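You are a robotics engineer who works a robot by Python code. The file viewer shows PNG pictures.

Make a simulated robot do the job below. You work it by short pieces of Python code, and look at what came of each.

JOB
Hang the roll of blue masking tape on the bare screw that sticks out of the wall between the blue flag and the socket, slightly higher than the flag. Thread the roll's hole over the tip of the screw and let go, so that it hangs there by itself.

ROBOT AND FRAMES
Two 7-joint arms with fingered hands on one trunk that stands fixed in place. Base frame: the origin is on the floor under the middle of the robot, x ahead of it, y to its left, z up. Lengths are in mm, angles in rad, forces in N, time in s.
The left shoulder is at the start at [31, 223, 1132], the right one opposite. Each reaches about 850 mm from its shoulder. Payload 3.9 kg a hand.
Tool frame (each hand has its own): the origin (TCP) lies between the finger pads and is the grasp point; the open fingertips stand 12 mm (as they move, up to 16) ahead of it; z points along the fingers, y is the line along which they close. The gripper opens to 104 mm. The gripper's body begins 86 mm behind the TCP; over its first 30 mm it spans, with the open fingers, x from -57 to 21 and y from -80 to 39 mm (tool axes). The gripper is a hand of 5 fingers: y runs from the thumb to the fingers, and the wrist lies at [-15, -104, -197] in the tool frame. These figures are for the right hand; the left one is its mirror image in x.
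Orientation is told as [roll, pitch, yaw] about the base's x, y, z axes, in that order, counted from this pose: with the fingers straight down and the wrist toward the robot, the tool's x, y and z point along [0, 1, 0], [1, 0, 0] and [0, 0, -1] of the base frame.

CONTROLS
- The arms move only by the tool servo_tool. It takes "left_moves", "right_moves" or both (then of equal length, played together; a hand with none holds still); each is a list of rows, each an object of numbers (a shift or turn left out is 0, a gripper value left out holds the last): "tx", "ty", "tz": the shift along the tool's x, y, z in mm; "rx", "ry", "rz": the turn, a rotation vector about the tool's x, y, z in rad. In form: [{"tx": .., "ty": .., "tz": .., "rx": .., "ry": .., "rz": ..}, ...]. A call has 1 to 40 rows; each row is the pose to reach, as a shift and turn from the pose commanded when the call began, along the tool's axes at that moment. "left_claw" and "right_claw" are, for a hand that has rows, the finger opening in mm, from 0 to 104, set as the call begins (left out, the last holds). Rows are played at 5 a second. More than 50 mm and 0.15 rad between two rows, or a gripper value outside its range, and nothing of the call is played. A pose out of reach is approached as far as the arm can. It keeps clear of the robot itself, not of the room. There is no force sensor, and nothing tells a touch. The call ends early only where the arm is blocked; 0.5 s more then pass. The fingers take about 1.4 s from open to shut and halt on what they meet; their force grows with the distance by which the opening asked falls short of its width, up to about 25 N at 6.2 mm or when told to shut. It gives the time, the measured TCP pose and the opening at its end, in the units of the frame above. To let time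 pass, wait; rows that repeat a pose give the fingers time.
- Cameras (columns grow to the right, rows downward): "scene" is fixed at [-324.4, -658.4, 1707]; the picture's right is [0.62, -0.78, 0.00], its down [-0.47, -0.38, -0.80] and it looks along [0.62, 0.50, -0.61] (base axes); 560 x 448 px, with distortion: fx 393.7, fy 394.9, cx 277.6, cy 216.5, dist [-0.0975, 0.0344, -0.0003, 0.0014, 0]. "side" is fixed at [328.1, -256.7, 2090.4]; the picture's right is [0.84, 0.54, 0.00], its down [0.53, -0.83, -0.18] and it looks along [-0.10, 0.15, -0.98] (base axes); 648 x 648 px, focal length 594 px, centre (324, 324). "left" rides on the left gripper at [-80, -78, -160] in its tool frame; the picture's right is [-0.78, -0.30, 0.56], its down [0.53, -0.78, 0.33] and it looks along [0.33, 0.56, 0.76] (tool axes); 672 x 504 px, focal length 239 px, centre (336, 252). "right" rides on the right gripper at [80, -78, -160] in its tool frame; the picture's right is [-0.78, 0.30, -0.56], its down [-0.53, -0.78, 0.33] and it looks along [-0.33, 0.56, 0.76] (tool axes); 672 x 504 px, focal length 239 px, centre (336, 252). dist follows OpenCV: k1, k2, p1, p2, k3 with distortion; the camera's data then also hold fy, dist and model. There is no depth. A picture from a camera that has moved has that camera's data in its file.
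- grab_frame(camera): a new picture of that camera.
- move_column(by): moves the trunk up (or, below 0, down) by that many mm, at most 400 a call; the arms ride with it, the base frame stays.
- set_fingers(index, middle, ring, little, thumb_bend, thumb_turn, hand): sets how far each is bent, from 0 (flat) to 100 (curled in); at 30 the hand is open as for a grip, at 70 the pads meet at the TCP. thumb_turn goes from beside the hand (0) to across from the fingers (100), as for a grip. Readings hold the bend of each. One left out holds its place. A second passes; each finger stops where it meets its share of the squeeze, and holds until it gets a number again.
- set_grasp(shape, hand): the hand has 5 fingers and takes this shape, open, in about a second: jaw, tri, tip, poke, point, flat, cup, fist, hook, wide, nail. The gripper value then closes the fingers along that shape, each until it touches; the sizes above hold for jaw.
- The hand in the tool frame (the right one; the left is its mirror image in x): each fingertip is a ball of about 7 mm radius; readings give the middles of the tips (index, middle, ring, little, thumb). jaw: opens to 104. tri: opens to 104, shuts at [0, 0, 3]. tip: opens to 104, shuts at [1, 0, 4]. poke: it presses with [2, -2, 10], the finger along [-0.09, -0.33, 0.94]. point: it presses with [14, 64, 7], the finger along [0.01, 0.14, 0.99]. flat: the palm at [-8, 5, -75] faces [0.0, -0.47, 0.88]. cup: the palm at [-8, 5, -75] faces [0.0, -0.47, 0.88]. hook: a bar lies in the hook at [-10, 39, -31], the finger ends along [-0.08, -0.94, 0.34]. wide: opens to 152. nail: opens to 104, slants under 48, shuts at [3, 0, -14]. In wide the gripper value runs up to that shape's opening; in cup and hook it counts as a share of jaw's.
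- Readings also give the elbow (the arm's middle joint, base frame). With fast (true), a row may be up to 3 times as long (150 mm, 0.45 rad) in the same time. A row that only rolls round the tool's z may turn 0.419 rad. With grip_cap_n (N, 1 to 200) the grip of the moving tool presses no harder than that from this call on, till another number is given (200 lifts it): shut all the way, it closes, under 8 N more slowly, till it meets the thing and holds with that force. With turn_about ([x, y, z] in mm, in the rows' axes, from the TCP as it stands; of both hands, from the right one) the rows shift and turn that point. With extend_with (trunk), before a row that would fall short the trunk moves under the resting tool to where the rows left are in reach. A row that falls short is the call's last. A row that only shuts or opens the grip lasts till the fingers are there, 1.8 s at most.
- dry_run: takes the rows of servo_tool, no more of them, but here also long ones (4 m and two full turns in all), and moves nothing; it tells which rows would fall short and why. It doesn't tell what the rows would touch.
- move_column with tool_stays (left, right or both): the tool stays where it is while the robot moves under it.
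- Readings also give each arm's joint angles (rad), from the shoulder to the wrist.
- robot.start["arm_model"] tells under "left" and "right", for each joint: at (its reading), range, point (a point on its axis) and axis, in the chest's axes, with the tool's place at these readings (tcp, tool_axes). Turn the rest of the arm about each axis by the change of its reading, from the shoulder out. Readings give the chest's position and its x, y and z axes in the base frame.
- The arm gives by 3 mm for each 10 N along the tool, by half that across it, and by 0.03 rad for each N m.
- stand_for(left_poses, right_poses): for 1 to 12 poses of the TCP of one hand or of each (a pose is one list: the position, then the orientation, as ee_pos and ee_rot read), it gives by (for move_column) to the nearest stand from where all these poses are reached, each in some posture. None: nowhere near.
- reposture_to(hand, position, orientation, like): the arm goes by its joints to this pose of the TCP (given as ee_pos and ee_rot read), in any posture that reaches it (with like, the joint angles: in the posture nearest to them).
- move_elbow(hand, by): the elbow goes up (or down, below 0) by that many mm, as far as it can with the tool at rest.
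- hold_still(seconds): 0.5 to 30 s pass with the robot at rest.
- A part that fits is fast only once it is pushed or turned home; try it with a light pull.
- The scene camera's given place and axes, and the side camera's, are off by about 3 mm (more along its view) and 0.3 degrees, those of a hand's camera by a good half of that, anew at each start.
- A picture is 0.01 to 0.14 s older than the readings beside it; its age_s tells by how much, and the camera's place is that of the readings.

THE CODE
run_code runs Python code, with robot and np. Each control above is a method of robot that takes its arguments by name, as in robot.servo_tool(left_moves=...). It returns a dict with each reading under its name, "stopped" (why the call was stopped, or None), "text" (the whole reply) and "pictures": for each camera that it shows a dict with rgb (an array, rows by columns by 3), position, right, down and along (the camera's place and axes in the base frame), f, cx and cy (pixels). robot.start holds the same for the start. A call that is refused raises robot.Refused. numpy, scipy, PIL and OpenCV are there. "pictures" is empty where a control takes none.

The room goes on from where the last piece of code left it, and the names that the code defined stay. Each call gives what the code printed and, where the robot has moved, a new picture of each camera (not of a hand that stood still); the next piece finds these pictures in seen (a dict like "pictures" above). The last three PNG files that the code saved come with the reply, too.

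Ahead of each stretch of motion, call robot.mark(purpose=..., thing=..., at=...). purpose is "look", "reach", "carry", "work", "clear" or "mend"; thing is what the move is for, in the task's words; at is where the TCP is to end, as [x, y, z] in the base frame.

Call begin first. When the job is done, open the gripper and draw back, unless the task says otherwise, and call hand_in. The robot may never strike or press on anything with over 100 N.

Request:
begin()

```text
The code runs in /workdir/runs/start0.
time_s: 0.0
left_ee_pos: [458.2, 83.3, 1369.7]
left_ee_rot: [0.001, 0.002, 0.0]
left_finger_gap: 103.5
left_shape: jaw
left_bend: [30.0, 30.0, 30.0, 30.0, 30.0, 97.0]
left_fingertips: [[-6.2, 58.1, 2.8], [10.6, 59.4, 3.2], [28.2, 59.4, 0.3], [43.2, 56.9, -18.9], [-0.5, -58.6, 1.9]]
left_joint angles: [2.407, 0.286, -1.244, 1.126, -1.623, 1.944, -2.292]
left_elbow: [260.3, 299.9, 1358.0]
right_ee_pos: [359.5, -249.9, 1344.7]
right_ee_rot: [0.004, 0.001, -0.002]
right_finger_gap: 103.6
right_shape: jaw
right_bend: [30.0, 30.0, 30.0, 30.0, 30.0, 97.0]
right_fingertips: [[5.7, 58.1, 2.9], [-10.8, 58.8, 5.0], [-28.7, 59.1, -0.5], [-42.6, 56.9, -18.6], [0.0, -58.3, 1.6]]
right_joint angles: [2.532, 0.829, -1.3, 1.599, -1.379, 2.011, -2.306]
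right_elbow: [176.3, -448.9, 1318.3]
trunk travel left (down, up): [-250.0, 141.0]
chest position: [-8.4, -0.9, 1133.9]
chest axes: [[0.9973, -0.0001, -0.0739], [0.0002, 1.0, 0.0009], [0.0739, -0.001, 0.9973]]
at 0 s; pictures: scene, right, left, side
```

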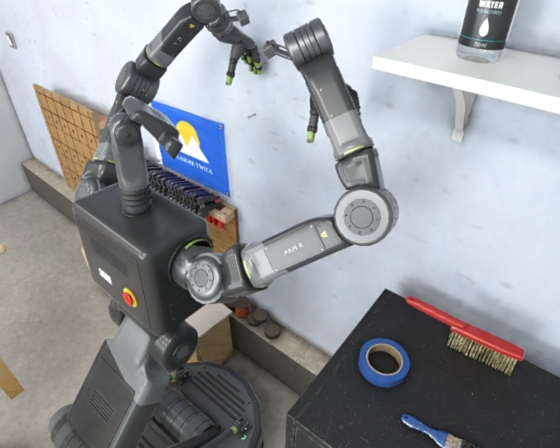

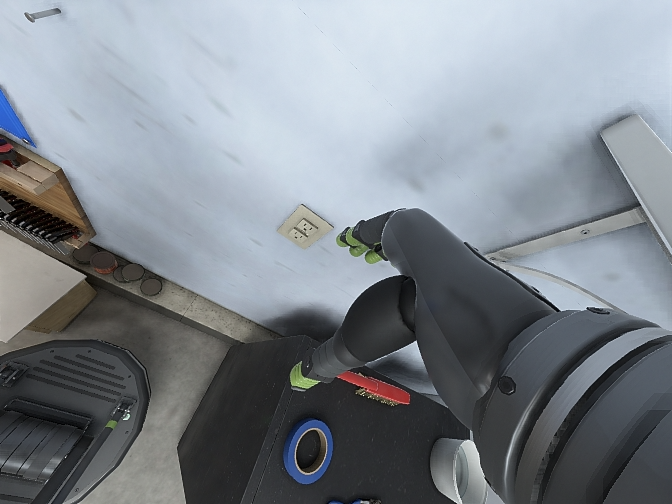

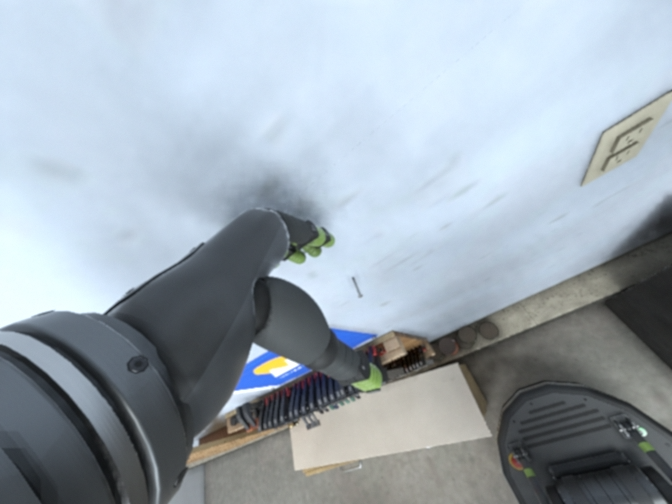

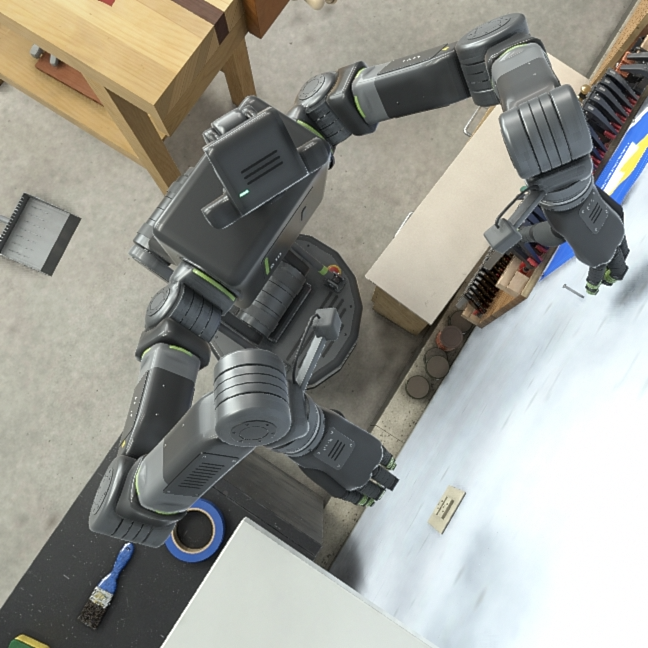

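```python
import numpy as np, cv2
from PIL import Image
S=robot.start
print(S.keys())
P=S['pictures']
for k,v in P.items():
    print(k,{a:(b if a!='rgb' else b.shape) for a,b in v.items()})
print(S['arm_model'])
def crop(pic,x0,y0,x1,y1,s,name):
    im=Image.fromarray(pic['rgb'][y0:y1,x0:x1]).resize(((x1-x0)*s,(y1-y0)*s),Image.BICUBIC); im.save(name)
crop(P['scene'],340,320,430,410,10,'a.png')
crop(P['right'],270,405,350,495,10,'b.png')
crop(P['side'],150,485,240,575,10,'c.png')
```

```text
dict_keys(['stopped', 'text', 'time_s', 'left_ee_pos', 'left_ee_rot', 'left_finger_gap', 'left_shape', 'left_bend', 'left_fingertips', 'left_joint angles', 'left_elbow', 'right_ee_pos', 'right_ee_rot', 'right_finger_gap', 'right_shape', 'right_bend', 'right_fingertips', 'right_joint angles', 'right_elbow', 'trunk travel left (down, up)', 'chest position', 'chest axes', 'pictures', 'arm_model'])
scene {'position': array([-324.4, -658.4, 1707. ]), 'right': array([ 0.6241, -0.7813,  0.    ]), 'down': array([-0.4728, -0.3777, -0.7961]), 'along': array([ 0.622 ,  0.4969, -0.6051]), 'f': 393.7, 'cx': 277.6, 'cy': 216.5, 'fy': 394.9, 'dist': array([-0.0975,  0.0344, -0.0003,  0.0014,  0.    ]), 'model': 'radial', 'age_s': 0.022, 'rgb': (448, 560, 3)}
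right {'position': array([ 281.4, -168.7, 1503.9]), 'right': array([ 0.2944, -0.7783,  0.5546]), 'down': array([-0.7787, -0.5318, -0.333 ]), 'along': array([ 0.5541, -0.3339, -0.7626]), 'f': 239.3, 'cx': 336.0, 'cy': 252.0, 'age_s': 0.043, 'rgb': (504, 672, 3)}
left {'position': array([ 380.1,    3.1, 1529.7]), 'right': array([-0.2951, -0.7762, -0.5571]), 'down': array([-0.7782,  0.5336, -0.331 ]), 'along': array([ 0.5543,  0.3358, -0.7615]), 'f': 239.3, 'cx': 336.0, 'cy': 252.0, 'age_s': 0.032, 'rgb': (504, 672, 3)}
side {'position': array([ 328.1, -256.7, 2090.4]), 'right': array([0.8428, 0.5383, 0.    ]), 'down': array([ 0.5294, -0.8288, -0.1813]), 'along': array([-0.0976,  0.1528, -0.9834]), 'f': 593.9, 'cx': 324.0, 'cy': 324.0, 'age_s': 0.032, 'rgb': (648, 648, 3)}
{'left': {'at': [2.40716, 0.28571, -1.24407, 1.12521, -1.62333, 1.9436, -2.29162], 'range': [[-1.15192, 2.96706], [-0.40143, 2.56563], [-2.56563, 2.56563], [0.03491, 2.51327], [-2.86234, 2.86234], [-2.00713, 2.00713], [-3.00197, 3.00197]], 'point': [[39.1, 154.6, 0.4], [39.1, 224.1, 0.4], [102.2, 251.9, 70.4], [248.4, 298.5, 242.0], [282.0, 243.9, 317.2], [327.9, 100.3, 457.1], [364.2, 100.3, 415.7]], 'axis': [[-0.0001, -1.0, 0.0009], [-0.7428, 0.0007, 0.6696], [-0.6424, -0.2824, -0.7124], [0.764, -0.3085, -0.5667], [-0.2231, 0.6979, -0.6806], [0.5645, 0.6617, 0.4935], [-0.6589, 0.0011, 0.7522]], 'slides': [False, False, False, False, False, False, False], 'tcp': [446.6, 85.0, 268.1], 'tool_axes': [[-0.0008, 1.0, -0.0023], [0.9973, 0.001, 0.0736], [0.0736, -0.0022, -0.9973]]}, 'right': {'at': [2.53212, 0.82921, -1.30097, 1.59802, -1.37881, 2.00992, -2.30575], 'range': [[-1.15192, 2.96706], [-0.40143, 2.56563], [-2.56563, 2.56563], [0.03491, 2.51327], [-2.86234, 2.86234], [-2.00713, 2.00713], [-3.00197, 3.00197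]], 'point': [[39.1, -152.5, 0.7], [39.1, -222.0, 0.8], [77.0, -294.4, 55.3], [169.3, -450.3, 197.2], [194.3, -399.7, 278.4], [230.8, -261.7, 426.3], [267.0, -261.8, 385.0]], 'axis': [[-0.0001, -1.0, 0.0009], [0.8204, -0.0006, -0.5718], [0.3862, -0.7369, 0.5549], [-0.9031, -0.1796, 0.3901], [0.1773, 0.6715, 0.7195], [-0.5563, 0.6714, -0.4896], [0.6595, -0.0018, -0.7517]], 'slides': [False, False, False, False, False, False, False], 'tcp': [349.6, -247.0, 237.4], 'tool_axes': [[0.0022, 1.0, -0.0005], [0.9972, -0.0021, 0.0743], [0.0743, -0.0007, -0.9972]]}}
at 0 s; pictures: a.png, b.png, c.png
```

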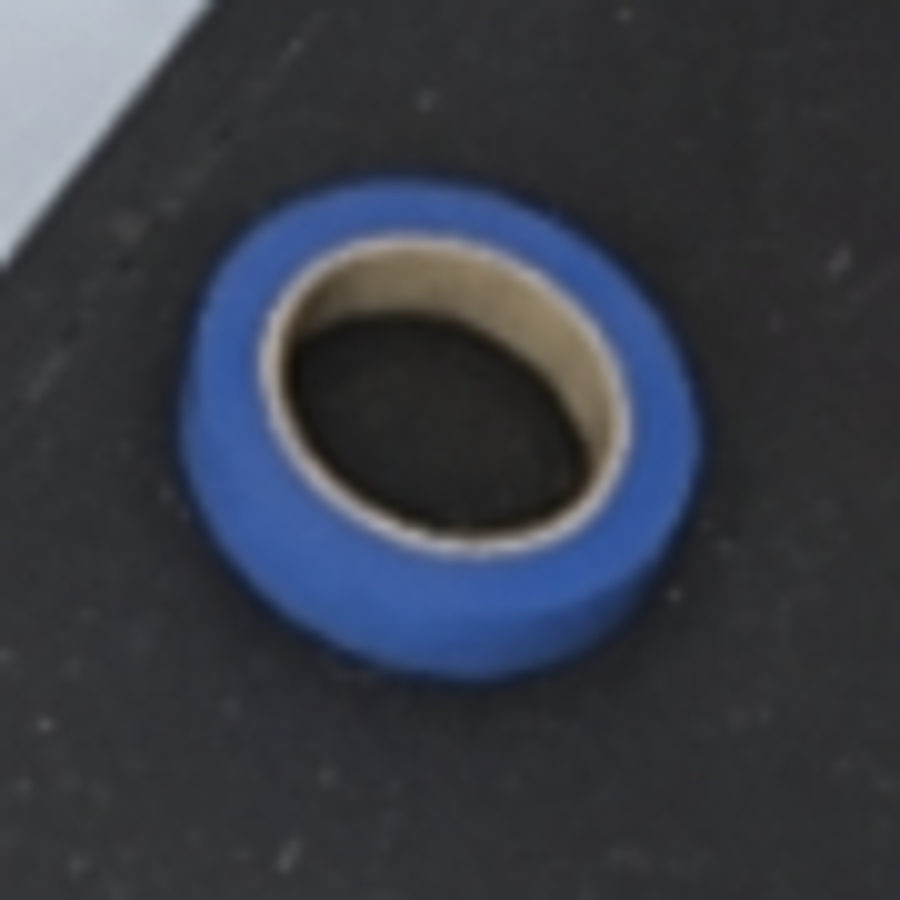

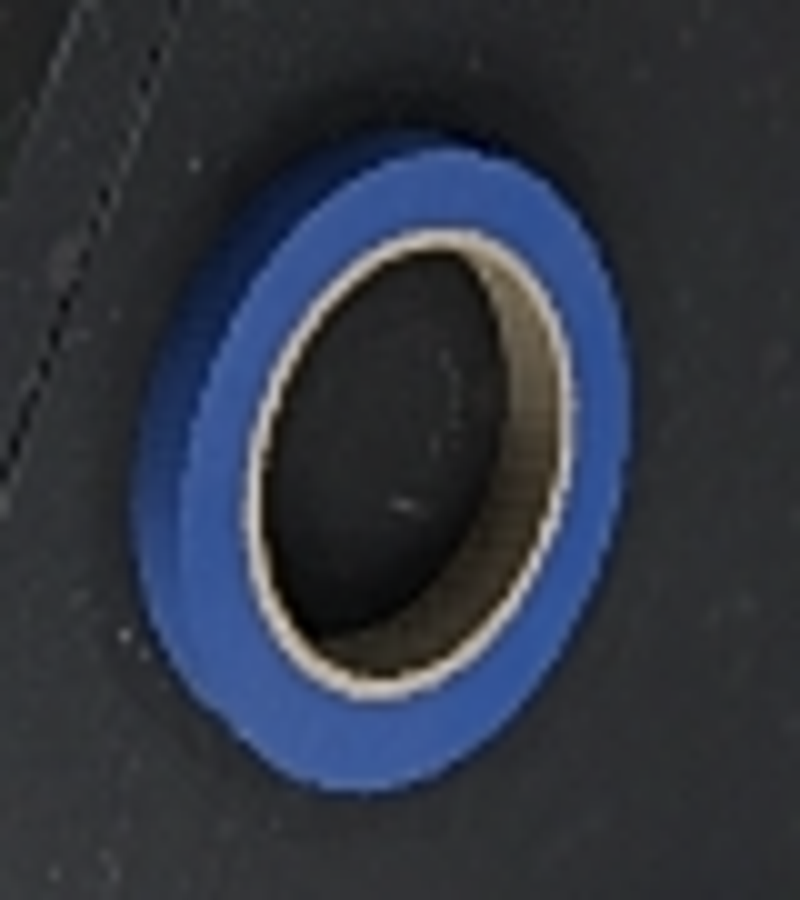

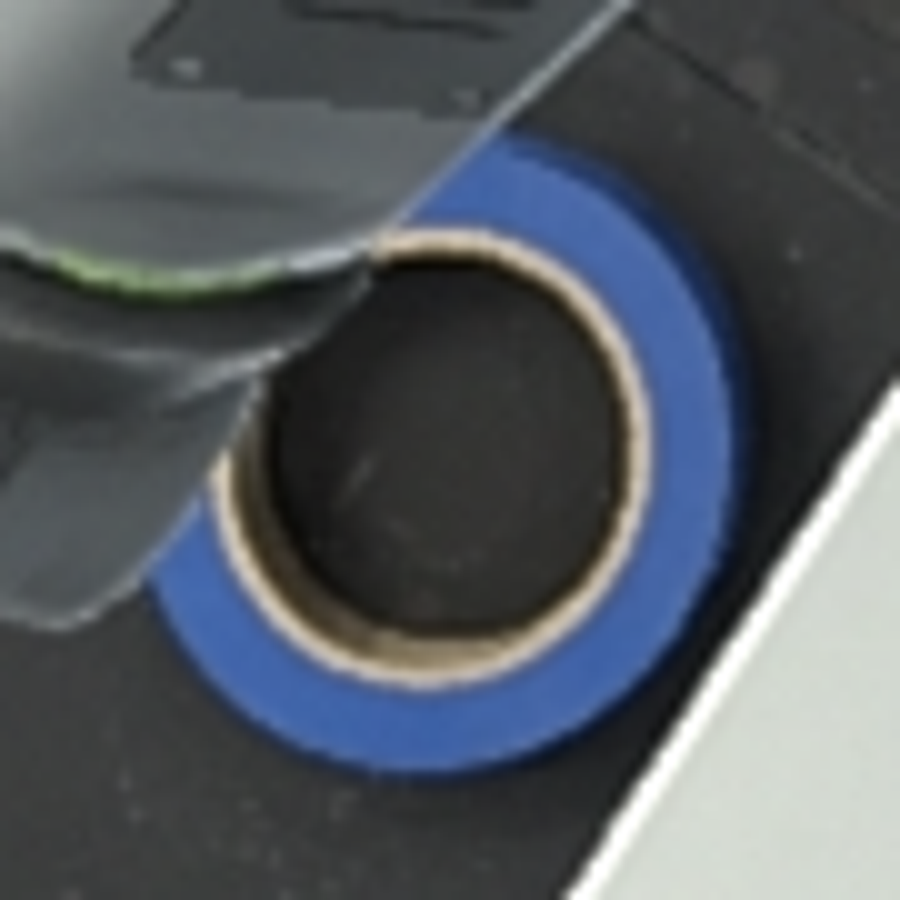

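```python
crop(P['right'],15,0,75,40,14,'a.png')
crop(P['left'],335,265,380,310,16,'b.png')
a=Image.fromarray(P['side']['rgb'][270:310,550:600]).resize((800,640),Image.BICUBIC)
b=Image.fromarray(P['scene']['rgb'][95:135,230:280]).resize((800,640),Image.BICUBIC)
im=Image.new('RGB',(1600,640)); im.paste(a,(0,0)); im.paste(b,(800,0)); im.save('c.png')
```

```text
at 0 s; pictures: a.png, b.png, c.png
```

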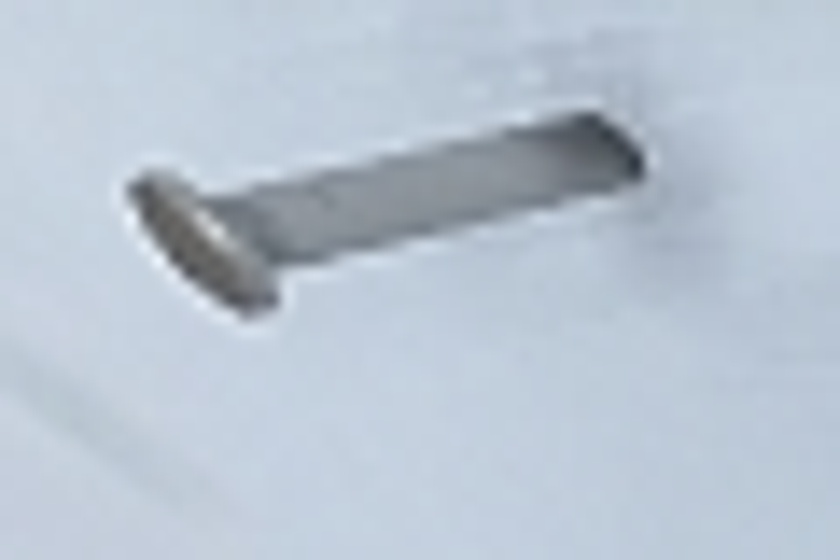

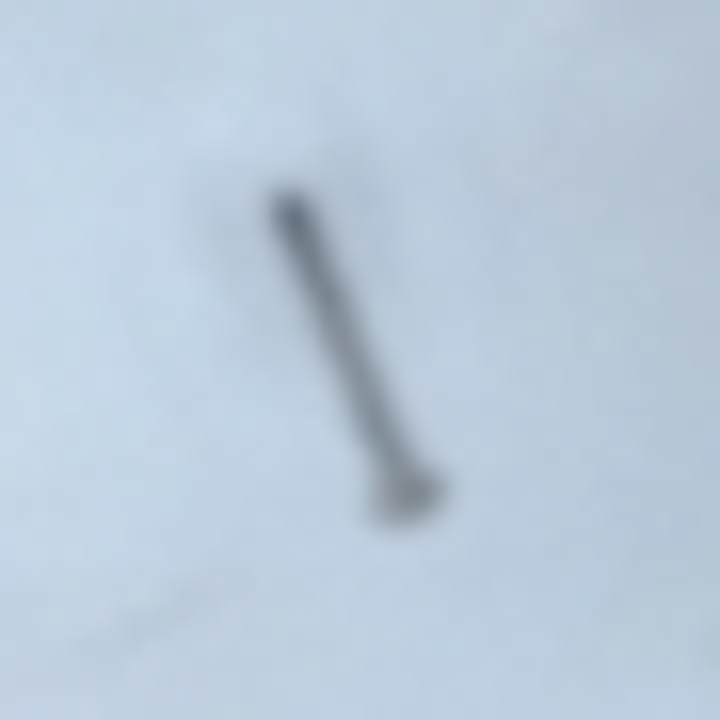

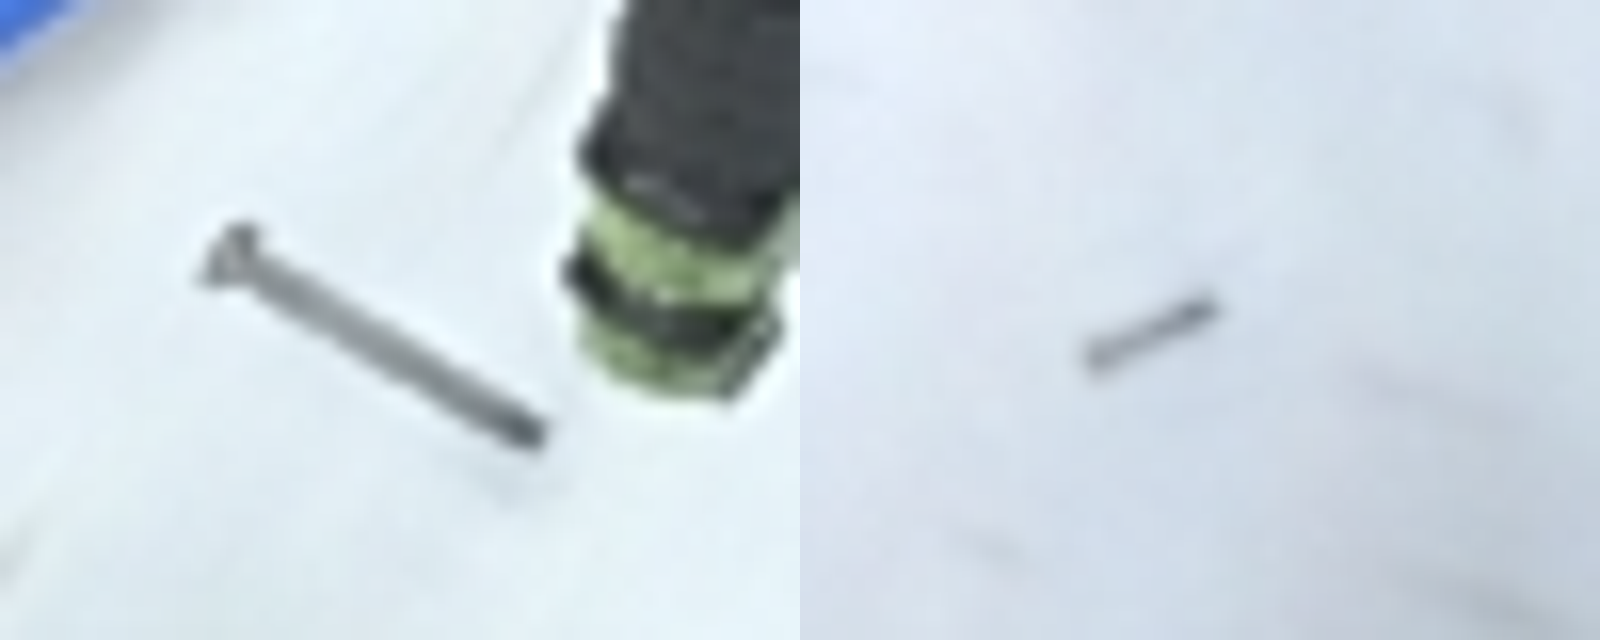

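```python
from scipy.optimize import least_squares
from scipy.spatial.transform import Rotation as Rot
np.set_printoptions(precision=3,suppress=True,linewidth=160)
def ray(c,u,v):
    fy=c.get('fy',c['f'])
    if 'dist' in c and c['dist'] is not None:
        K=np.array([[c['f'],0,c['cx']],[0,fy,c['cy']],[0,0,1.]])
        x,y=cv2.undistortPoints(np.array([[[u,v]]],float),K,np.array(c['dist'],float))[0,0]
    else: x,y=(u-c['cx'])/c['f'],(v-c['cy'])/fy
    d=c['along']+x*c['right']+y*c['down']
    return np.array(c['position'],float),d/np.linalg.norm(d)
def proj(c,X):
    X=np.atleast_2d(X)-c['position']
    z=X@c['along']; x=X@c['right']/z; y=X@c['down']/z
    if 'dist' in c and c['dist'] is not None:
        k1,k2,p1,p2,k3=c['dist']; r2=x*x+y*y; g=1+k1*r2+k2*r2**2+k3*r2**3
        x,y=x*g+2*p1*x*y+p2*(r2+2*x*x), y*g+p1*(r2+2*y*y)+2*p2*x*y
    return np.c_[c['f']*x+c['cx'],c.get('fy',c['f'])*y+c['cy']]
def tri(obs):
    A=np.zeros((3,3));b=np.zeros(3);rs=[]
    for c,u,v in obs:
        o,d=ray(c,u,v);M=np.eye(3)-np.outer(d,d);A+=M;b+=M@o;rs.append((o,M))
    X=np.linalg.solve(A,b)
    return X,np.array([np.linalg.norm(M@(X-o)) for o,M in rs])
def onplane(c,u,v,ax,val):
    o,d=ray(c,u,v); return o+d*(val-o[ax])/d[ax]
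R_,L_,Sd,Sc=P['right'],P['left'],P['side'],P['scene']
head=[(R_,15+200/14,245/14),(L_,335+408/16,265+498/16),(Sd,550+230/16,270+255/16),(Sc,230+295/16,95+360/16)]
base=[(R_,15+610/14,148/14),(L_,335+288/16,265+205/16),(Sd,550+538/16,270+438/16),(Sc,230+410/16,95+305/16)]
print('head',tri(head),tri(head[:3]),tri(head[:2]));print('base',tri(base),tri(base[:3]),tri(base[:2]))
tp=[(Sc,340+44.5,320+39.3),(R_,270+41,405+46.3),(Sd,150+43.2,485+45.8)]
print('tape',tri(tp))
print('socket',tri([(R_,305,226),(Sd,447,509),(L_,628,140)]))
Image.fromarray(Sc['rgb']).resize((1680,1344),Image.BICUBIC).save('a.png')
Image.fromarray(Sd['rgb']).resize((1296,1296),Image.BICUBIC).save('b.png')
Image.fromarray(R_['rgb']).resize((1344,1008),Image.BICUBIC).save('c.png')
```

```text
head (array([ 515.355,  126.621, 1218.22 ]), array([0.257, 2.078, 2.921, 1.121])) (array([ 515.981,  126.913, 1217.033]), array([0.494, 2.287, 2.605])) (array([ 516.798,  129.395, 1215.578]), array([0.853, 0.853]))
base (array([ 548.063,  126.493, 1218.495]), array([0.26 , 2.494, 2.991, 0.874])) (array([ 549.024,  127.337, 1216.47 ]), array([0.656, 2.422, 2.809])) (array([ 549.913,  129.82 , 1215.184]), array([0.951, 0.951]))
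tape (array([ 216.354, -536.936,  924.596]), array([2.1  , 1.506, 3.44 ]))
socket (array([ 545.651, -249.048, 1151.775]), array([3.094, 2.258, 1.702]))
at 0 s; pictures: a.png, b.png, c.png
```

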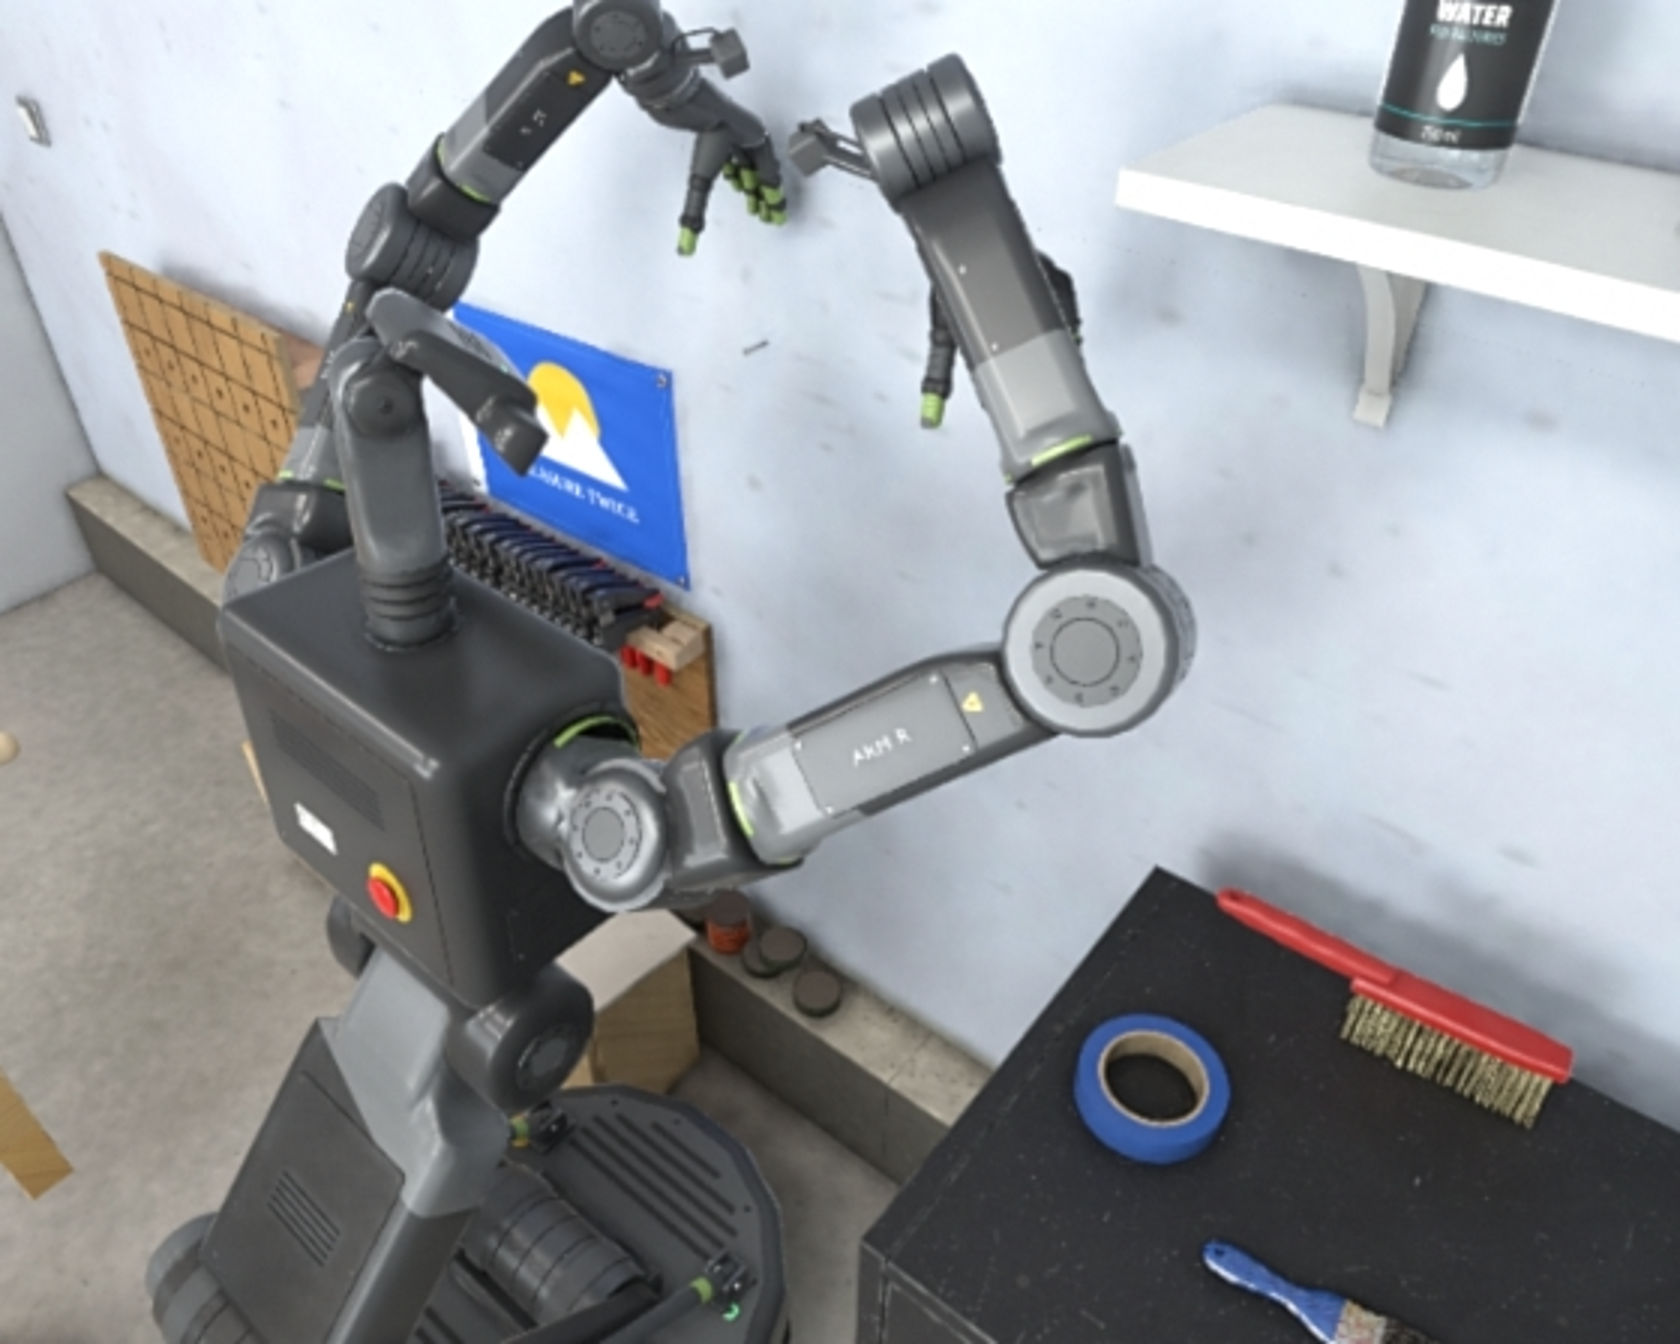

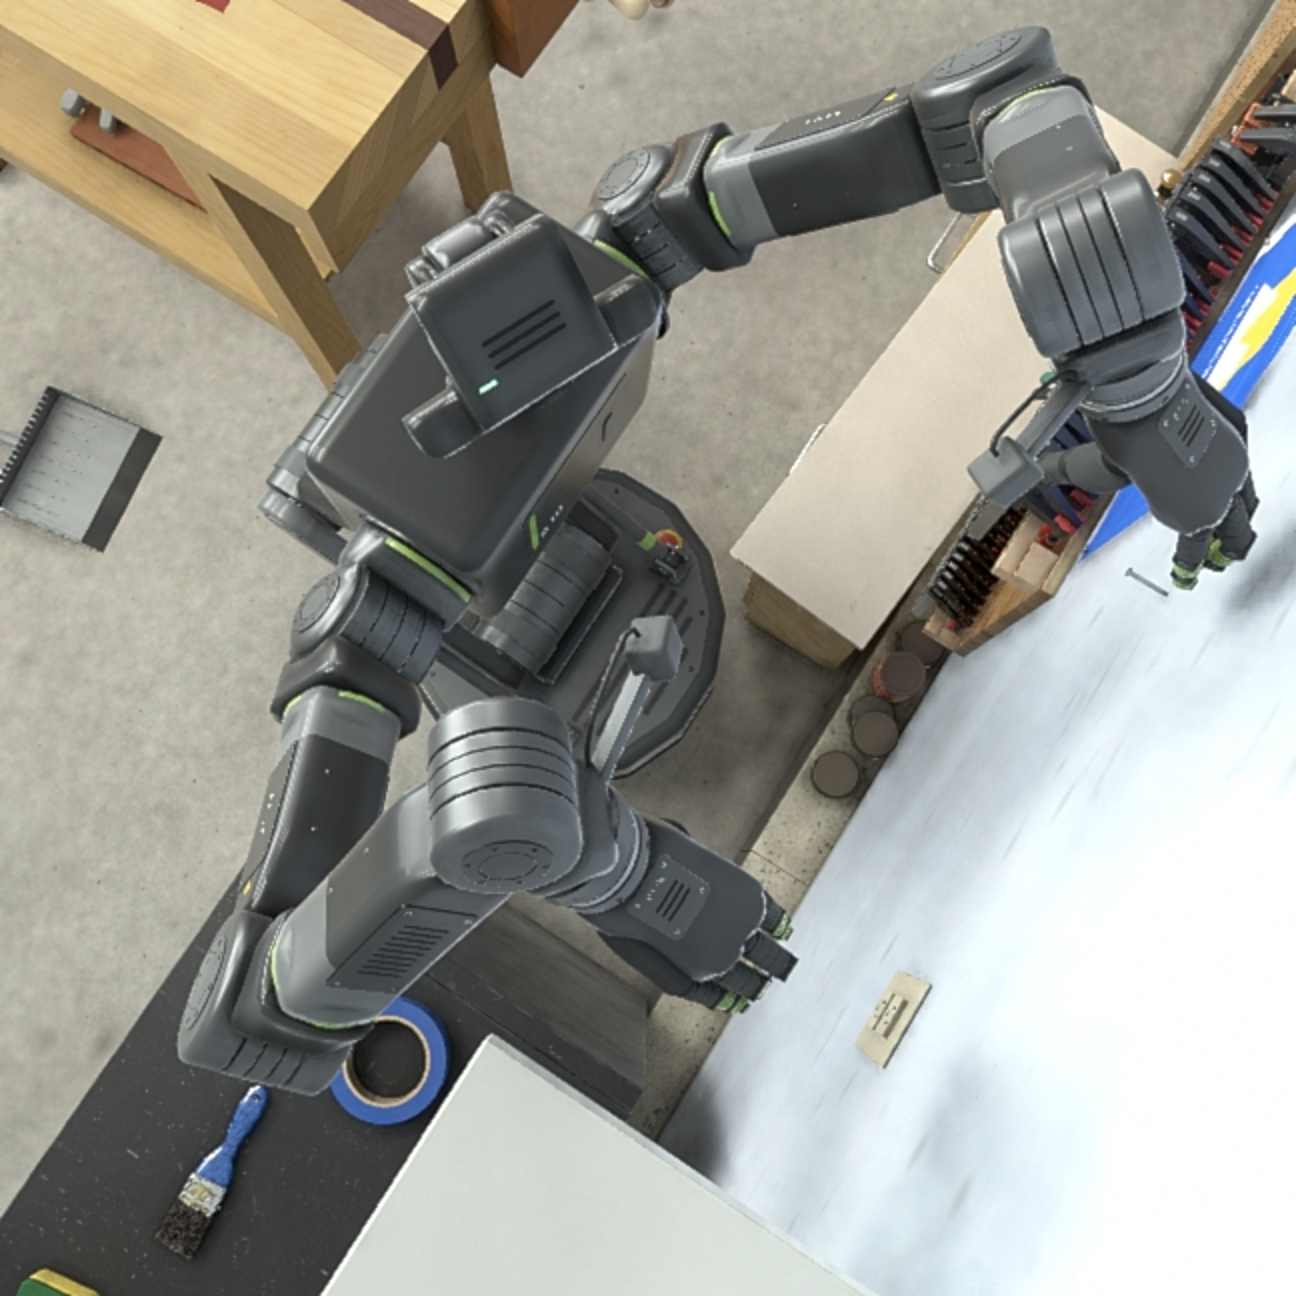

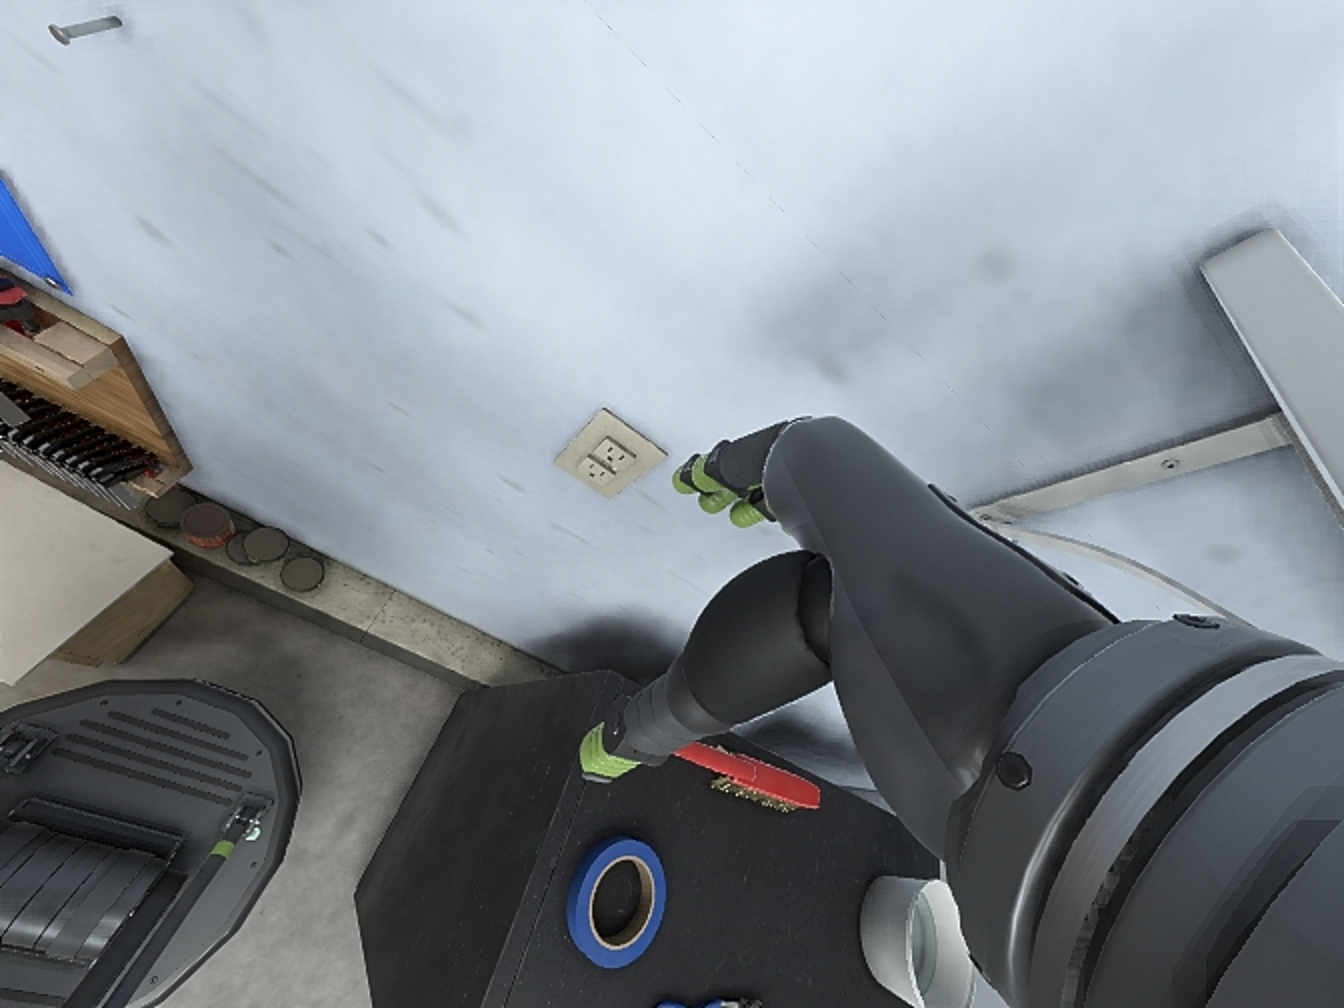

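```python
print('shelf corner top',tri([(Sc,1119/3,170/3),(Sd,492/2,1035/2)]))
print('shelf wall top',tri([(Sc,1272/3,104/3),(R_,1274/2,229/2)]))
print('shelf wall bottom',onplane(R_,1201/2,265/2,0,549))
print('bracket bottom',onplane(Sc,1372/3,425/3,0,545))
print('cab corner',tri([(Sc,1157/3,866/3),(R_,612/2,671/2)]))
for n,(u,v) in dict(c1=(1157,866),c2=(861,1238),brushh=(1225,900),brushe=(1570,1065),pb=(1210,1250)).items(): print(n,onplane(Sc,u/3,v/3,2,900))
# tape: edge points (top face)
def pts(c,x0,y0,l,s=10): return [(c,x0+u/s,y0+v/s) for u,v in l]
core_out=pts(Sc,340,320,[(260,365),(410,232),(632,420),(480,556),(330,258),(560,282),(335,495),(590,517)])+pts(R_,270,405,[(445,227),(577,400),(375,702),(243,510),(300,325),(520,600)])+pts(Sd,150,485,[(440,228),(652,445),(425,690),(213,480),(590,290),(585,620),(275,630)])
out_top=pts(Sc,340,320,[(400,177),(700,440),(570,222),(230,255)])+pts(R_,270,405,[(455,148),(632,400),(360,793),(180,520),(560,650),(260,275)])+pts(Sd,150,485,[(733,450),(420,775),(640,225),(640,680),(210,680)])
in_top=pts(Sc,340,320,[(285,370),(480,535)])+pts(R_,270,405,[(262,510),(430,252),(380,680)])+pts(Sd,150,485,[(625,445),(440,256),(570,310)])
in_bot=pts(Sc,340,320,[(400,315),(520,360)])+pts(R_,270,405,[(505,420),(420,590)])+pts(Sd,150,485,[(440,640),(275,480)])
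out_bot=pts(Sc,340,320,[(470,682),(280,620),(620,620)])+pts(R_,270,405,[(133,500),(220,270)])
for cam in (Sc,R_,Sd):
  for z in (920,925,930):
    Q=np.array([onplane(c,u,v,2,z) for c,u,v in core_out if c is cam])
    r=least_squares(lambda p:np.hypot(Q[:,0]-p[0],Q[:,1]-p[1])-p[2],[216,-537,40]); 
    Q2=np.array([onplane(c,u,v,2,z) for c,u,v in out_top if c is cam])
    Q3=np.array([onplane(c,u,v,2,z) for c,u,v in in_top if c is cam])
    print(z,r.x,np.abs(r.fun).max().round(2),np.linalg.norm(Q2[:,:2]-r.x[:2],axis=1),np.linalg.norm(Q3[:,:2]-r.x[:2],axis=1))
    if z==925:
        for h in (20,24,28):
            print('   h',h,[np.linalg.norm(onplane(c,u,v,2,z-h)[:2]-r.x[:2]).round(1) for c,u,v in in_bot+out_bot if c is cam])
```

```text
shelf corner top (array([ 308.795, -358.419, 1526.75 ]), array([0.119, 0.119]))
shelf wall top (array([ 539.182, -358.24 , 1526.933]), array([0.745, 0.745]))
shelf wall bottom [ 549.    -364.615 1507.422]
bracket bottom [ 545.    -480.184 1316.566]
cab corner (array([ 435.146, -434.196,  902.6  ]), array([2.479, 2.479]))
c1 [ 434.941 -432.252  900.   ]
c2 [  -7.565 -429.902  900.   ]
brushh [ 435.561 -499.261  900.   ]
brushe [ 445.02  -793.296  900.   ]
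pb [ 133.578 -625.308  900.   ]
920 [ 220.594 -534.199   41.55 ] 0.97 [57.146 56.223 58.042 56.944] [36.88  37.027]
925 [ 217.131 -534.988   41.286] 0.97 [56.783 55.866 57.674 56.582] [36.646 36.791]
   h 20 [np.float64(32.5), np.float64(31.5), np.float64(60.4), np.float64(62.1), np.float64(56.5)]
   h 24 [np.float64(35.1), np.float64(34.2), np.float64(58.1), np.float64(59.8), np.float64(55.5)]
   h 28 [np.float64(37.8), np.float64(36.9), np.float64(55.9), np.float64(57.5), np.float64(54.6)]
930 [ 213.669 -535.777   41.022] 0.96 [56.419 55.509 57.305 56.221] [36.411 36.556]
920 [ 216.495 -539.699   41.642] 0.64 [56.78  57.249 56.517 56.319 56.145 56.014] [37.505 37.042 38.293]
925 [ 217.05  -536.522   41.285] 0.63 [56.294 56.759 56.033 55.837 55.664 55.534] [37.184 36.725 37.965]
   h 20 [np.float64(34.6), np.float64(33.8), np.float64(58.0), np.float64(53.7)]
   h 24 [np.float64(37.1), np.float64(36.1), np.float64(56.3), np.float64(51.6)]
   h 28 [np.float64(39.6), np.float64(38.4), np.float64(54.7), np.float64(49.5)]
930 [ 217.606 -533.345   40.929] 0.63 [55.808 56.269 55.549 55.354 55.183 55.054] [36.863 36.408 37.637]
920 [ 217.544 -541.082   41.562] 0.26 [56.596 56.564 56.555 56.698 56.389] [36.278 36.515 36.557]
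925 [ 218.017 -539.867   41.384] 0.26 [56.355 56.323 56.313 56.456 56.149] [36.123 36.359 36.401]
   h 20 [np.float64(36.1), np.float64(34.8)]
   h 24 [np.float64(36.9), np.float64(35.8)]
   h 28 [np.float64(37.7), np.float64(36.9)]
930 [ 218.489 -538.652   41.207] 0.26 [56.113 56.081 56.072 56.214 55.908] [35.968 36.203 36.245]
at 0 s; pictures: none, as the robot has not moved
```

```python
R0=np.array([[0,1,0],[1,0,0],[0,0,-1.]]).T
def Rof(rot): return Rot.from_euler('xyz',rot).as_matrix()@R0
def rotof(R): return Rot.from_matrix(R@R0.T).as_euler('xyz')
def row(p0,Ra,p,R):
    t=Ra.T@(np.array(p)-p0); r=Rot.from_matrix(Ra.T@R).as_rotvec()
    return dict(tx=float(t[0]),ty=float(t[1]),tz=float(t[2]),rx=float(r[0]),ry=float(r[1]),rz=float(r[2]))
p0=np.array(S['right_ee_pos']);Ra=Rof(S['right_ee_rot'])
def Rz(a): return Rot.from_euler('z',a).as_matrix()
Rh=Rof([0,-np.pi/2,0])
for yaw in (0.4,0,-0.4,-0.8,-1.2):
    Rg=Rof([0,0,yaw])
    rows=[row(p0,Ra,[217,-537,1000],Rg),row(p0,Ra,[217,-537,912],Rg),row(p0,Ra,[217,-537,1000],Rg),row(p0,Ra,[450,120,1185],Rh),row(p0,Ra,[535,127,1185],Rh)]
    r=robot.dry_run(right_moves=rows)
    print(yaw,r['text'])
print(r.keys())
```

```text
0.4 right hand would fall short: row 1, 2, 3, 4, 5 (row 1: joint 1, 7 at its end (1 is at the shoulder); short by 154.0 mm and 0.14 rad; another posture of the arm reaches the last pose; with extend_with the robot looks for a place from which the rows are in reach)
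right fingertips at the last pose, as now bent (base frame): [[537.0, 134.0, 1243.0], [538.0, 117.0, 1244.0], [534.0, 100.0, 1244.0], [515.0, 85.0, 1242.0], [536.0, 128.0, 1126.0]]
0 right hand would fall short: row 1, 2, 3, 4, 5 (row 1: joint 7 at its end (1 is at the shoulder); short by 81.0 mm and 0.0 rad; another posture of the arm reaches the last pose; with extend_with the robot looks for a place from which the rows are in reach)
right fingertips at the last pose, as now bent (base frame): [[537.0, 134.0, 1243.0], [538.0, 117.0, 1244.0], [534.0, 100.0, 1244.0], [515.0, 85.0, 1242.0], [536.0, 128.0, 1126.0]]
-0.4 right hand would fall short: row 4, 5 (row 4: joint 4 at its end (1 is at the shoulder); short by 639.0 mm and 1.431 rad; another posture of the arm reaches the last pose; with extend_with the robot looks for a place from which the rows are in reach)
right fingertips at the last pose, as now bent (base frame): [[537.0, 134.0, 1243.0], [538.0, 117.0, 1244.0], [534.0, 100.0, 1244.0], [515.0, 85.0, 1242.0], [536.0, 128.0, 1126.0]]
-0.8 right hand would fall short: row 1, 4, 5 (row 1: joint 1, 6 at its end (1 is at the shoulder); short by 221.0 mm and 0.367 rad; another posture of the arm reaches the last pose; with extend_with the robot looks for a place from which the rows are in reach)
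right fingertips at the last pose, as now bent (base frame): [[537.0, 134.0, 1243.0], [538.0, 117.0, 1244.0], [534.0, 100.0, 1244.0], [515.0, 85.0, 1242.0], [536.0, 128.0, 1126.0]]
-1.2 right hand would fall short: row 1, 2, 3, 4, 5 (row 1: joint 1, 6 at its end (1 is at the shoulder); short by 259.0 mm and 0.663 rad; another posture of the arm reaches the last pose; with extend_with the robot looks for a place from which the rows are in reach)
right fingertips at the last pose, as now bent (base frame): [[537.0, 134.0, 1243.0], [538.0, 117.0, 1244.0], [534.0, 100.0, 1244.0], [515.0, 85.0, 1242.0], [536.0, 128.0, 1126.0]]
dict_keys(['stopped', 'text', 'right hand would fall short', 'right fingertips at the last pose, as now bent (base frame)', 'pictures'])
at 0 s; pictures: scene, side
```

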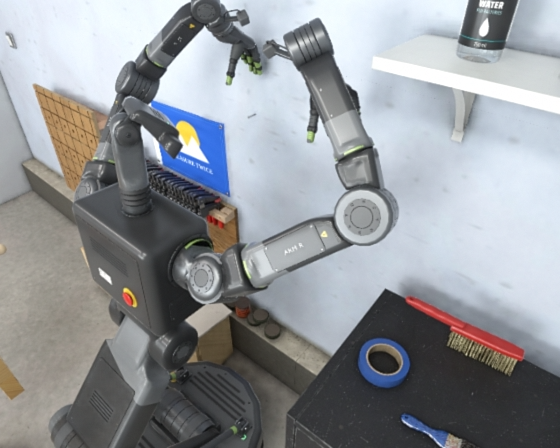

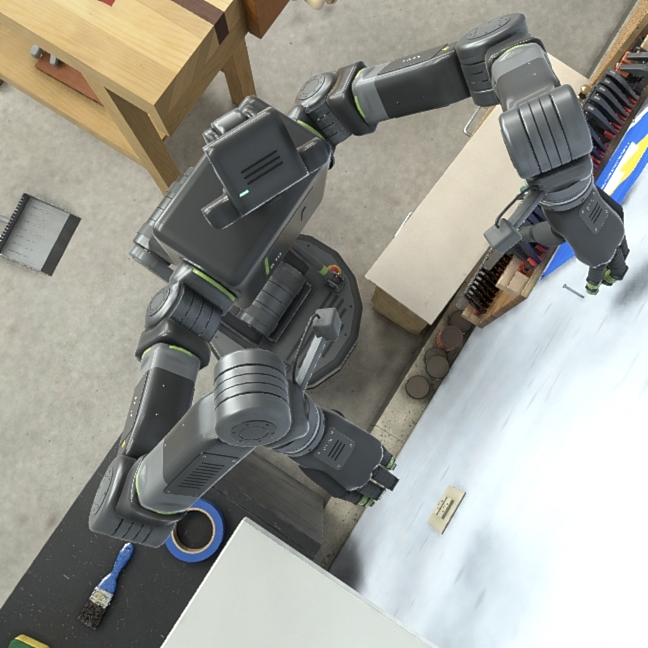

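```python
AM=S['arm_model']['right']
q_at=np.array(AM['at']);rng=np.array(AM['range']);pt=np.array(AM['point']);ax=np.array(AM['axis']);ax/=np.linalg.norm(ax,axis=1)[:,None]
tcp0=np.array(AM['tcp']);TA=np.array(AM['tool_axes']).T
U,_,V=np.linalg.svd(TA);TA=U@V
Cp=np.array(S['chest position']);Ca=np.array(S['chest axes']).T
def rotm(a,t):
    K=np.array([[0,-a[2],a[1]],[a[2],0,-a[0]],[-a[1],a[0],0]]);return np.eye(3)+np.sin(t)*K+(1-np.cos(t))*K@K
def fk(q,full=False):
    R=Ca.copy();t=Cp.copy();J=[];A=[]
    for i in range(7):
        J.append(R@pt[i]+t);A.append(R@ax[i])
        M=rotm(ax[i],q[i]-q_at[i]); t=t+R@(pt[i]-M@pt[i]); R=R@M
    if full: return R@tcp0+t,R@TA,np.array(J),np.array(A)
    return R@tcp0+t,R@TA
p,R,J,A=fk(np.array(S['right_joint angles']),True);print(p,rotof(R));print(J)
def ik(p,R,q0,w=0.0,qref=None):
    qref=q0 if qref is None else qref
    def f(q):
        a,B=fk(q);return np.r_[(a-p),300*Rot.from_matrix(B@R.T).as_rotvec(),w*(q-qref)]
    r=least_squares(f,np.clip(q0,rng[:,0]+1e-3,rng[:,1]-1e-3),bounds=(rng[:,0],rng[:,1]),max_nfev=60)
    return r.x,np.linalg.norm(r.fun[:6])
rs=np.random.default_rng(0)
def sols(p,R,n=40):
    out=[]
    for i in range(n):
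        q,e=ik(np.array(p,float),R,rs.uniform(rng[:,0],rng[:,1]))
        if e<1: out.append(q)
    return out
def show(qs):
    for q in sorted(qs,key=lambda q:(np.sign(q[5]),q[2])):
        J=fk(q,True)[2];print('  ',q.round(2),'elbow',J[3].round(),'margin',np.minimum(q-rng[:,0],rng[:,1]-q).min().round(2))
for yaw in (0,-0.6):
    print('pick',yaw);show(sols([217,-537,912],Rof([0,0,yaw]),24))
print('hang');show(sols([535,127,1185],Rh,30))
```

```text
[ 357.433 -248.119 1344.573] [-0.001 -0.001 -0.002]
[[  30.616 -153.405 1131.571]
 [  30.609 -222.905 1131.609]
 [  72.436 -295.349 1183.102]
 [ 174.962 -451.368 1317.68 ]
 [ 205.789 -400.77  1396.852]
 [ 252.886 -262.783 1541.732]
 [ 285.944 -262.886 1497.875]]
pick 0
   [ 0.49  2.4  -1.34  2.13 -2.85 -0.25 -1.69] elbow [ -57. -459. 1342.] margin 0.01
   [ 0.27  2.44 -1.3   2.13 -2.26 -0.35 -2.2 ] elbow [ -10. -449. 1366.] margin 0.12
   [ 0.21  2.45 -1.29  2.13 -2.17 -0.39 -2.28] elbow [   3. -446. 1371.] margin 0.11
   [-0.32  0.62  1.27  2.13  1.22 -1.82 -0.37] elbow [ -62. -429.  894.] margin 0.19
   [-0.33  0.62  1.27  2.13  1.22 -1.81 -0.36] elbow [ -63. -430.  895.] margin 0.19
   [-0.65  0.7   1.3   2.13  1.37 -1.54 -0.28] elbow [-123. -448.  949.] margin 0.38
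   [-1.1   0.78  1.39  2.13  1.53 -1.18 -0.24] elbow [-170. -466. 1042.] margin 0.06
   [ 2.48  0.47  1.84  2.13 -1.53 -1.18 -2.59] elbow [ 224. -388. 1339.] margin 0.38
   [ 2.92  0.58  1.87  2.13 -1.75 -0.75 -2.55] elbow [ 112. -419. 1382.] margin 0.04
   [ 1.68  2.33 -1.66  2.13 -1.48  0.9   2.89] elbow [-180. -474. 1123.] margin 0.11
   [ 1.65  2.33 -1.65  2.13 -1.46  0.88  2.89] elbow [-180. -475. 1129.] margin 0.11
   [ 0.41  2.41 -1.32  2.13  0.53  0.28  1.24] elbow [ -42. -455. 1351.] margin 0.15
   [-0.33  0.62  1.27  2.13 -1.92  1.81  2.78] elbow [ -63. -430.  895.] margin 0.19
   [-0.46  0.66  1.28  2.13 -1.85  1.69  2.82] elbow [ -91. -438.  916.] margin 0.18
   [-0.78  0.73  1.32  2.13 -1.73  1.43  2.88] elbow [-141. -455.  975.] margin 0.13
   [2.08 0.38 1.76 2.13 1.8  1.58 0.61] elbow [ 301. -363. 1253.] margin 0.38
   [2.95 0.59 1.87 2.13 1.37 0.73 0.6 ] elbow [ 104. -421. 1382.] margin 0.01
pick -0.6
   [ 2.36  2.44 -1.88  2.34  0.99 -1.49  0.45] elbow [-145. -450.  972.] margin 0.13
   [ 1.7   2.33 -1.68  2.34  1.08 -1.04  0.73] elbow [-180. -474. 1117.] margin 0.17
   [ 1.23  2.32 -1.5   2.34  1.06 -0.73  0.95] elbow [-160. -475. 1218.] margin 0.17
   [ 0.72  2.38 -1.33  2.34  0.83 -0.41  1.36] elbow [-101. -463. 1313.] margin 0.17
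   [ 0.71  2.38 -1.33  2.34  0.82 -0.41  1.37] elbow [-100. -463. 1314.] margin 0.17
   [ 0.65  2.39 -1.31  2.34  0.75 -0.37  1.47] elbow [ -89. -460. 1324.] margin 0.17
   [ 0.18  2.51 -1.21  2.34 -0.41 -0.28  2.82] elbow [  11. -431. 1385.] margin 0.05
   [ 0.15  2.52 -1.21  2.34 -0.47 -0.29  2.89] elbow [  17. -429. 1387.] margin 0.05
   [-0.1   0.49  1.19  2.34  0.7  -1.97  0.03] elbow [ -11. -394.  855.] margin 0.03
   [-1.14  0.78  1.36  2.34  1.06 -1.24  0.61] elbow [-174. -466. 1050.] margin 0.02
   [ 1.73  0.16  1.69  2.34 -0.93 -1.64 -1.93] elbow [ 350. -296. 1157.] margin 0.17
   [ 2.17  0.25  1.84  2.34 -1.06 -1.24 -2.19] elbow [ 303. -322. 1285.] margin 0.17
   [ 1.05  2.34 -1.44  2.34 -2.12  0.62 -2.09] elbow [-144. -473. 1253.] margin 0.17
   [ 0.87  2.36 -1.38  2.34 -2.2   0.51 -1.95] elbow [-123. -468. 1286.] margin 0.17
   [ 0.79  2.37 -1.35  2.34 -2.25  0.45 -1.86] elbow [-111. -466. 1301.] margin 0.17
   [1.64 0.15 1.66 2.34 2.25 1.72 1.27] elbow [ 351. -293. 1129.] margin 0.17
   [1.95 0.2  1.77 2.34 2.14 1.44 1.08] elbow [ 334. -307. 1224.] margin 0.17
   [2.61 0.39 1.93 2.34 2.07 0.83 0.69] elbow [ 205. -363. 1372.] margin 0.17
   [2.77 0.44 1.95 2.34 2.1  0.68 0.57] elbow [ 160. -380. 1389.] margin 0.17
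hang
   [ 1.75 -0.07 -1.83  1.65 -0.52 -1.83  1.72] elbow [ 355. -180. 1161.] margin 0.17
   [ 1.48 -0.04 -1.57  1.65 -0.82 -1.65  1.48] elbow [ 353. -191. 1077.] margin 0.36
   [ 1.35 -0.05 -1.44  1.65 -0.94 -1.54  1.39] elbow [ 343. -188. 1038.] margin 0.36
   [ 1.28 -0.06 -1.38  1.65 -1.   -1.48  1.35] elbow [ 336. -185. 1018.] margin 0.34
   [ 1.24 -0.07 -1.34  1.65 -1.03 -1.44  1.33] elbow [ 332. -182. 1007.] margin 0.34
   [ 1.12 -0.1  -1.22  1.65 -1.14 -1.32  1.27] elbow [ 314. -171.  975.] margin 0.3
   [ 1.12 -0.1  -1.22  1.65 -1.14 -1.32  1.26] elbow [ 314. -171.  974.] margin 0.3
   [ 1.   -0.15 -1.11  1.65 -1.24 -1.2   1.21] elbow [ 293. -156.  946.] margin 0.25
   [ 0.92 -0.2  -1.03  1.65 -1.31 -1.1   1.18] elbow [ 275. -142.  928.] margin 0.21
   [ 0.66 -0.39 -0.79  1.65 -1.56 -0.77  1.12] elbow [208. -86. 892.] margin 0.02
   [ 0.66 -0.39 -0.79  1.65 -1.57 -0.76  1.12] elbow [207. -86. 891.] margin 0.01
   [ 2.31 -0.4  -2.36  1.65 -2.82  1.91 -0.71] elbow [ 272.  -82. 1304.] margin 0.0
   [ 0.83 -0.25 -0.95  1.65  1.75  0.99 -1.99] elbow [ 254. -126.  912.] margin 0.15
   [ 0.69 -0.36 -0.82  1.65  1.61  0.81 -2.02] elbow [217. -94. 894.] margin 0.04
   [ 0.69 -0.36 -0.81  1.65  1.61  0.8  -2.02] elbow [215. -93. 894.] margin 0.04
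   [ 0.68 -0.37 -0.81  1.65  1.6   0.79 -2.02] elbow [213. -91. 893.] margin 0.03
   [ 0.66 -0.39 -0.79  1.65  1.57  0.76 -2.02] elbow [206. -85. 891.] margin 0.01
   [ 0.65 -0.4  -0.78  1.65  1.57  0.76 -2.02] elbow [205. -84. 891.] margin 0.01
   [ 0.65 -0.4  -0.78  1.65  1.56  0.75 -2.02] elbow [204. -82. 891.] margin 0.0
   [ 0.65 -0.4  -0.78  1.65  1.56  0.75 -2.02] elbow [203. -82. 891.] margin 0.0
   [ 0.65 -0.4  -0.78  1.65  1.56  0.75 -2.02] elbow [203. -82. 891.] margin 0.0
at 0 s; pictures: none, as the robot has not moved
```

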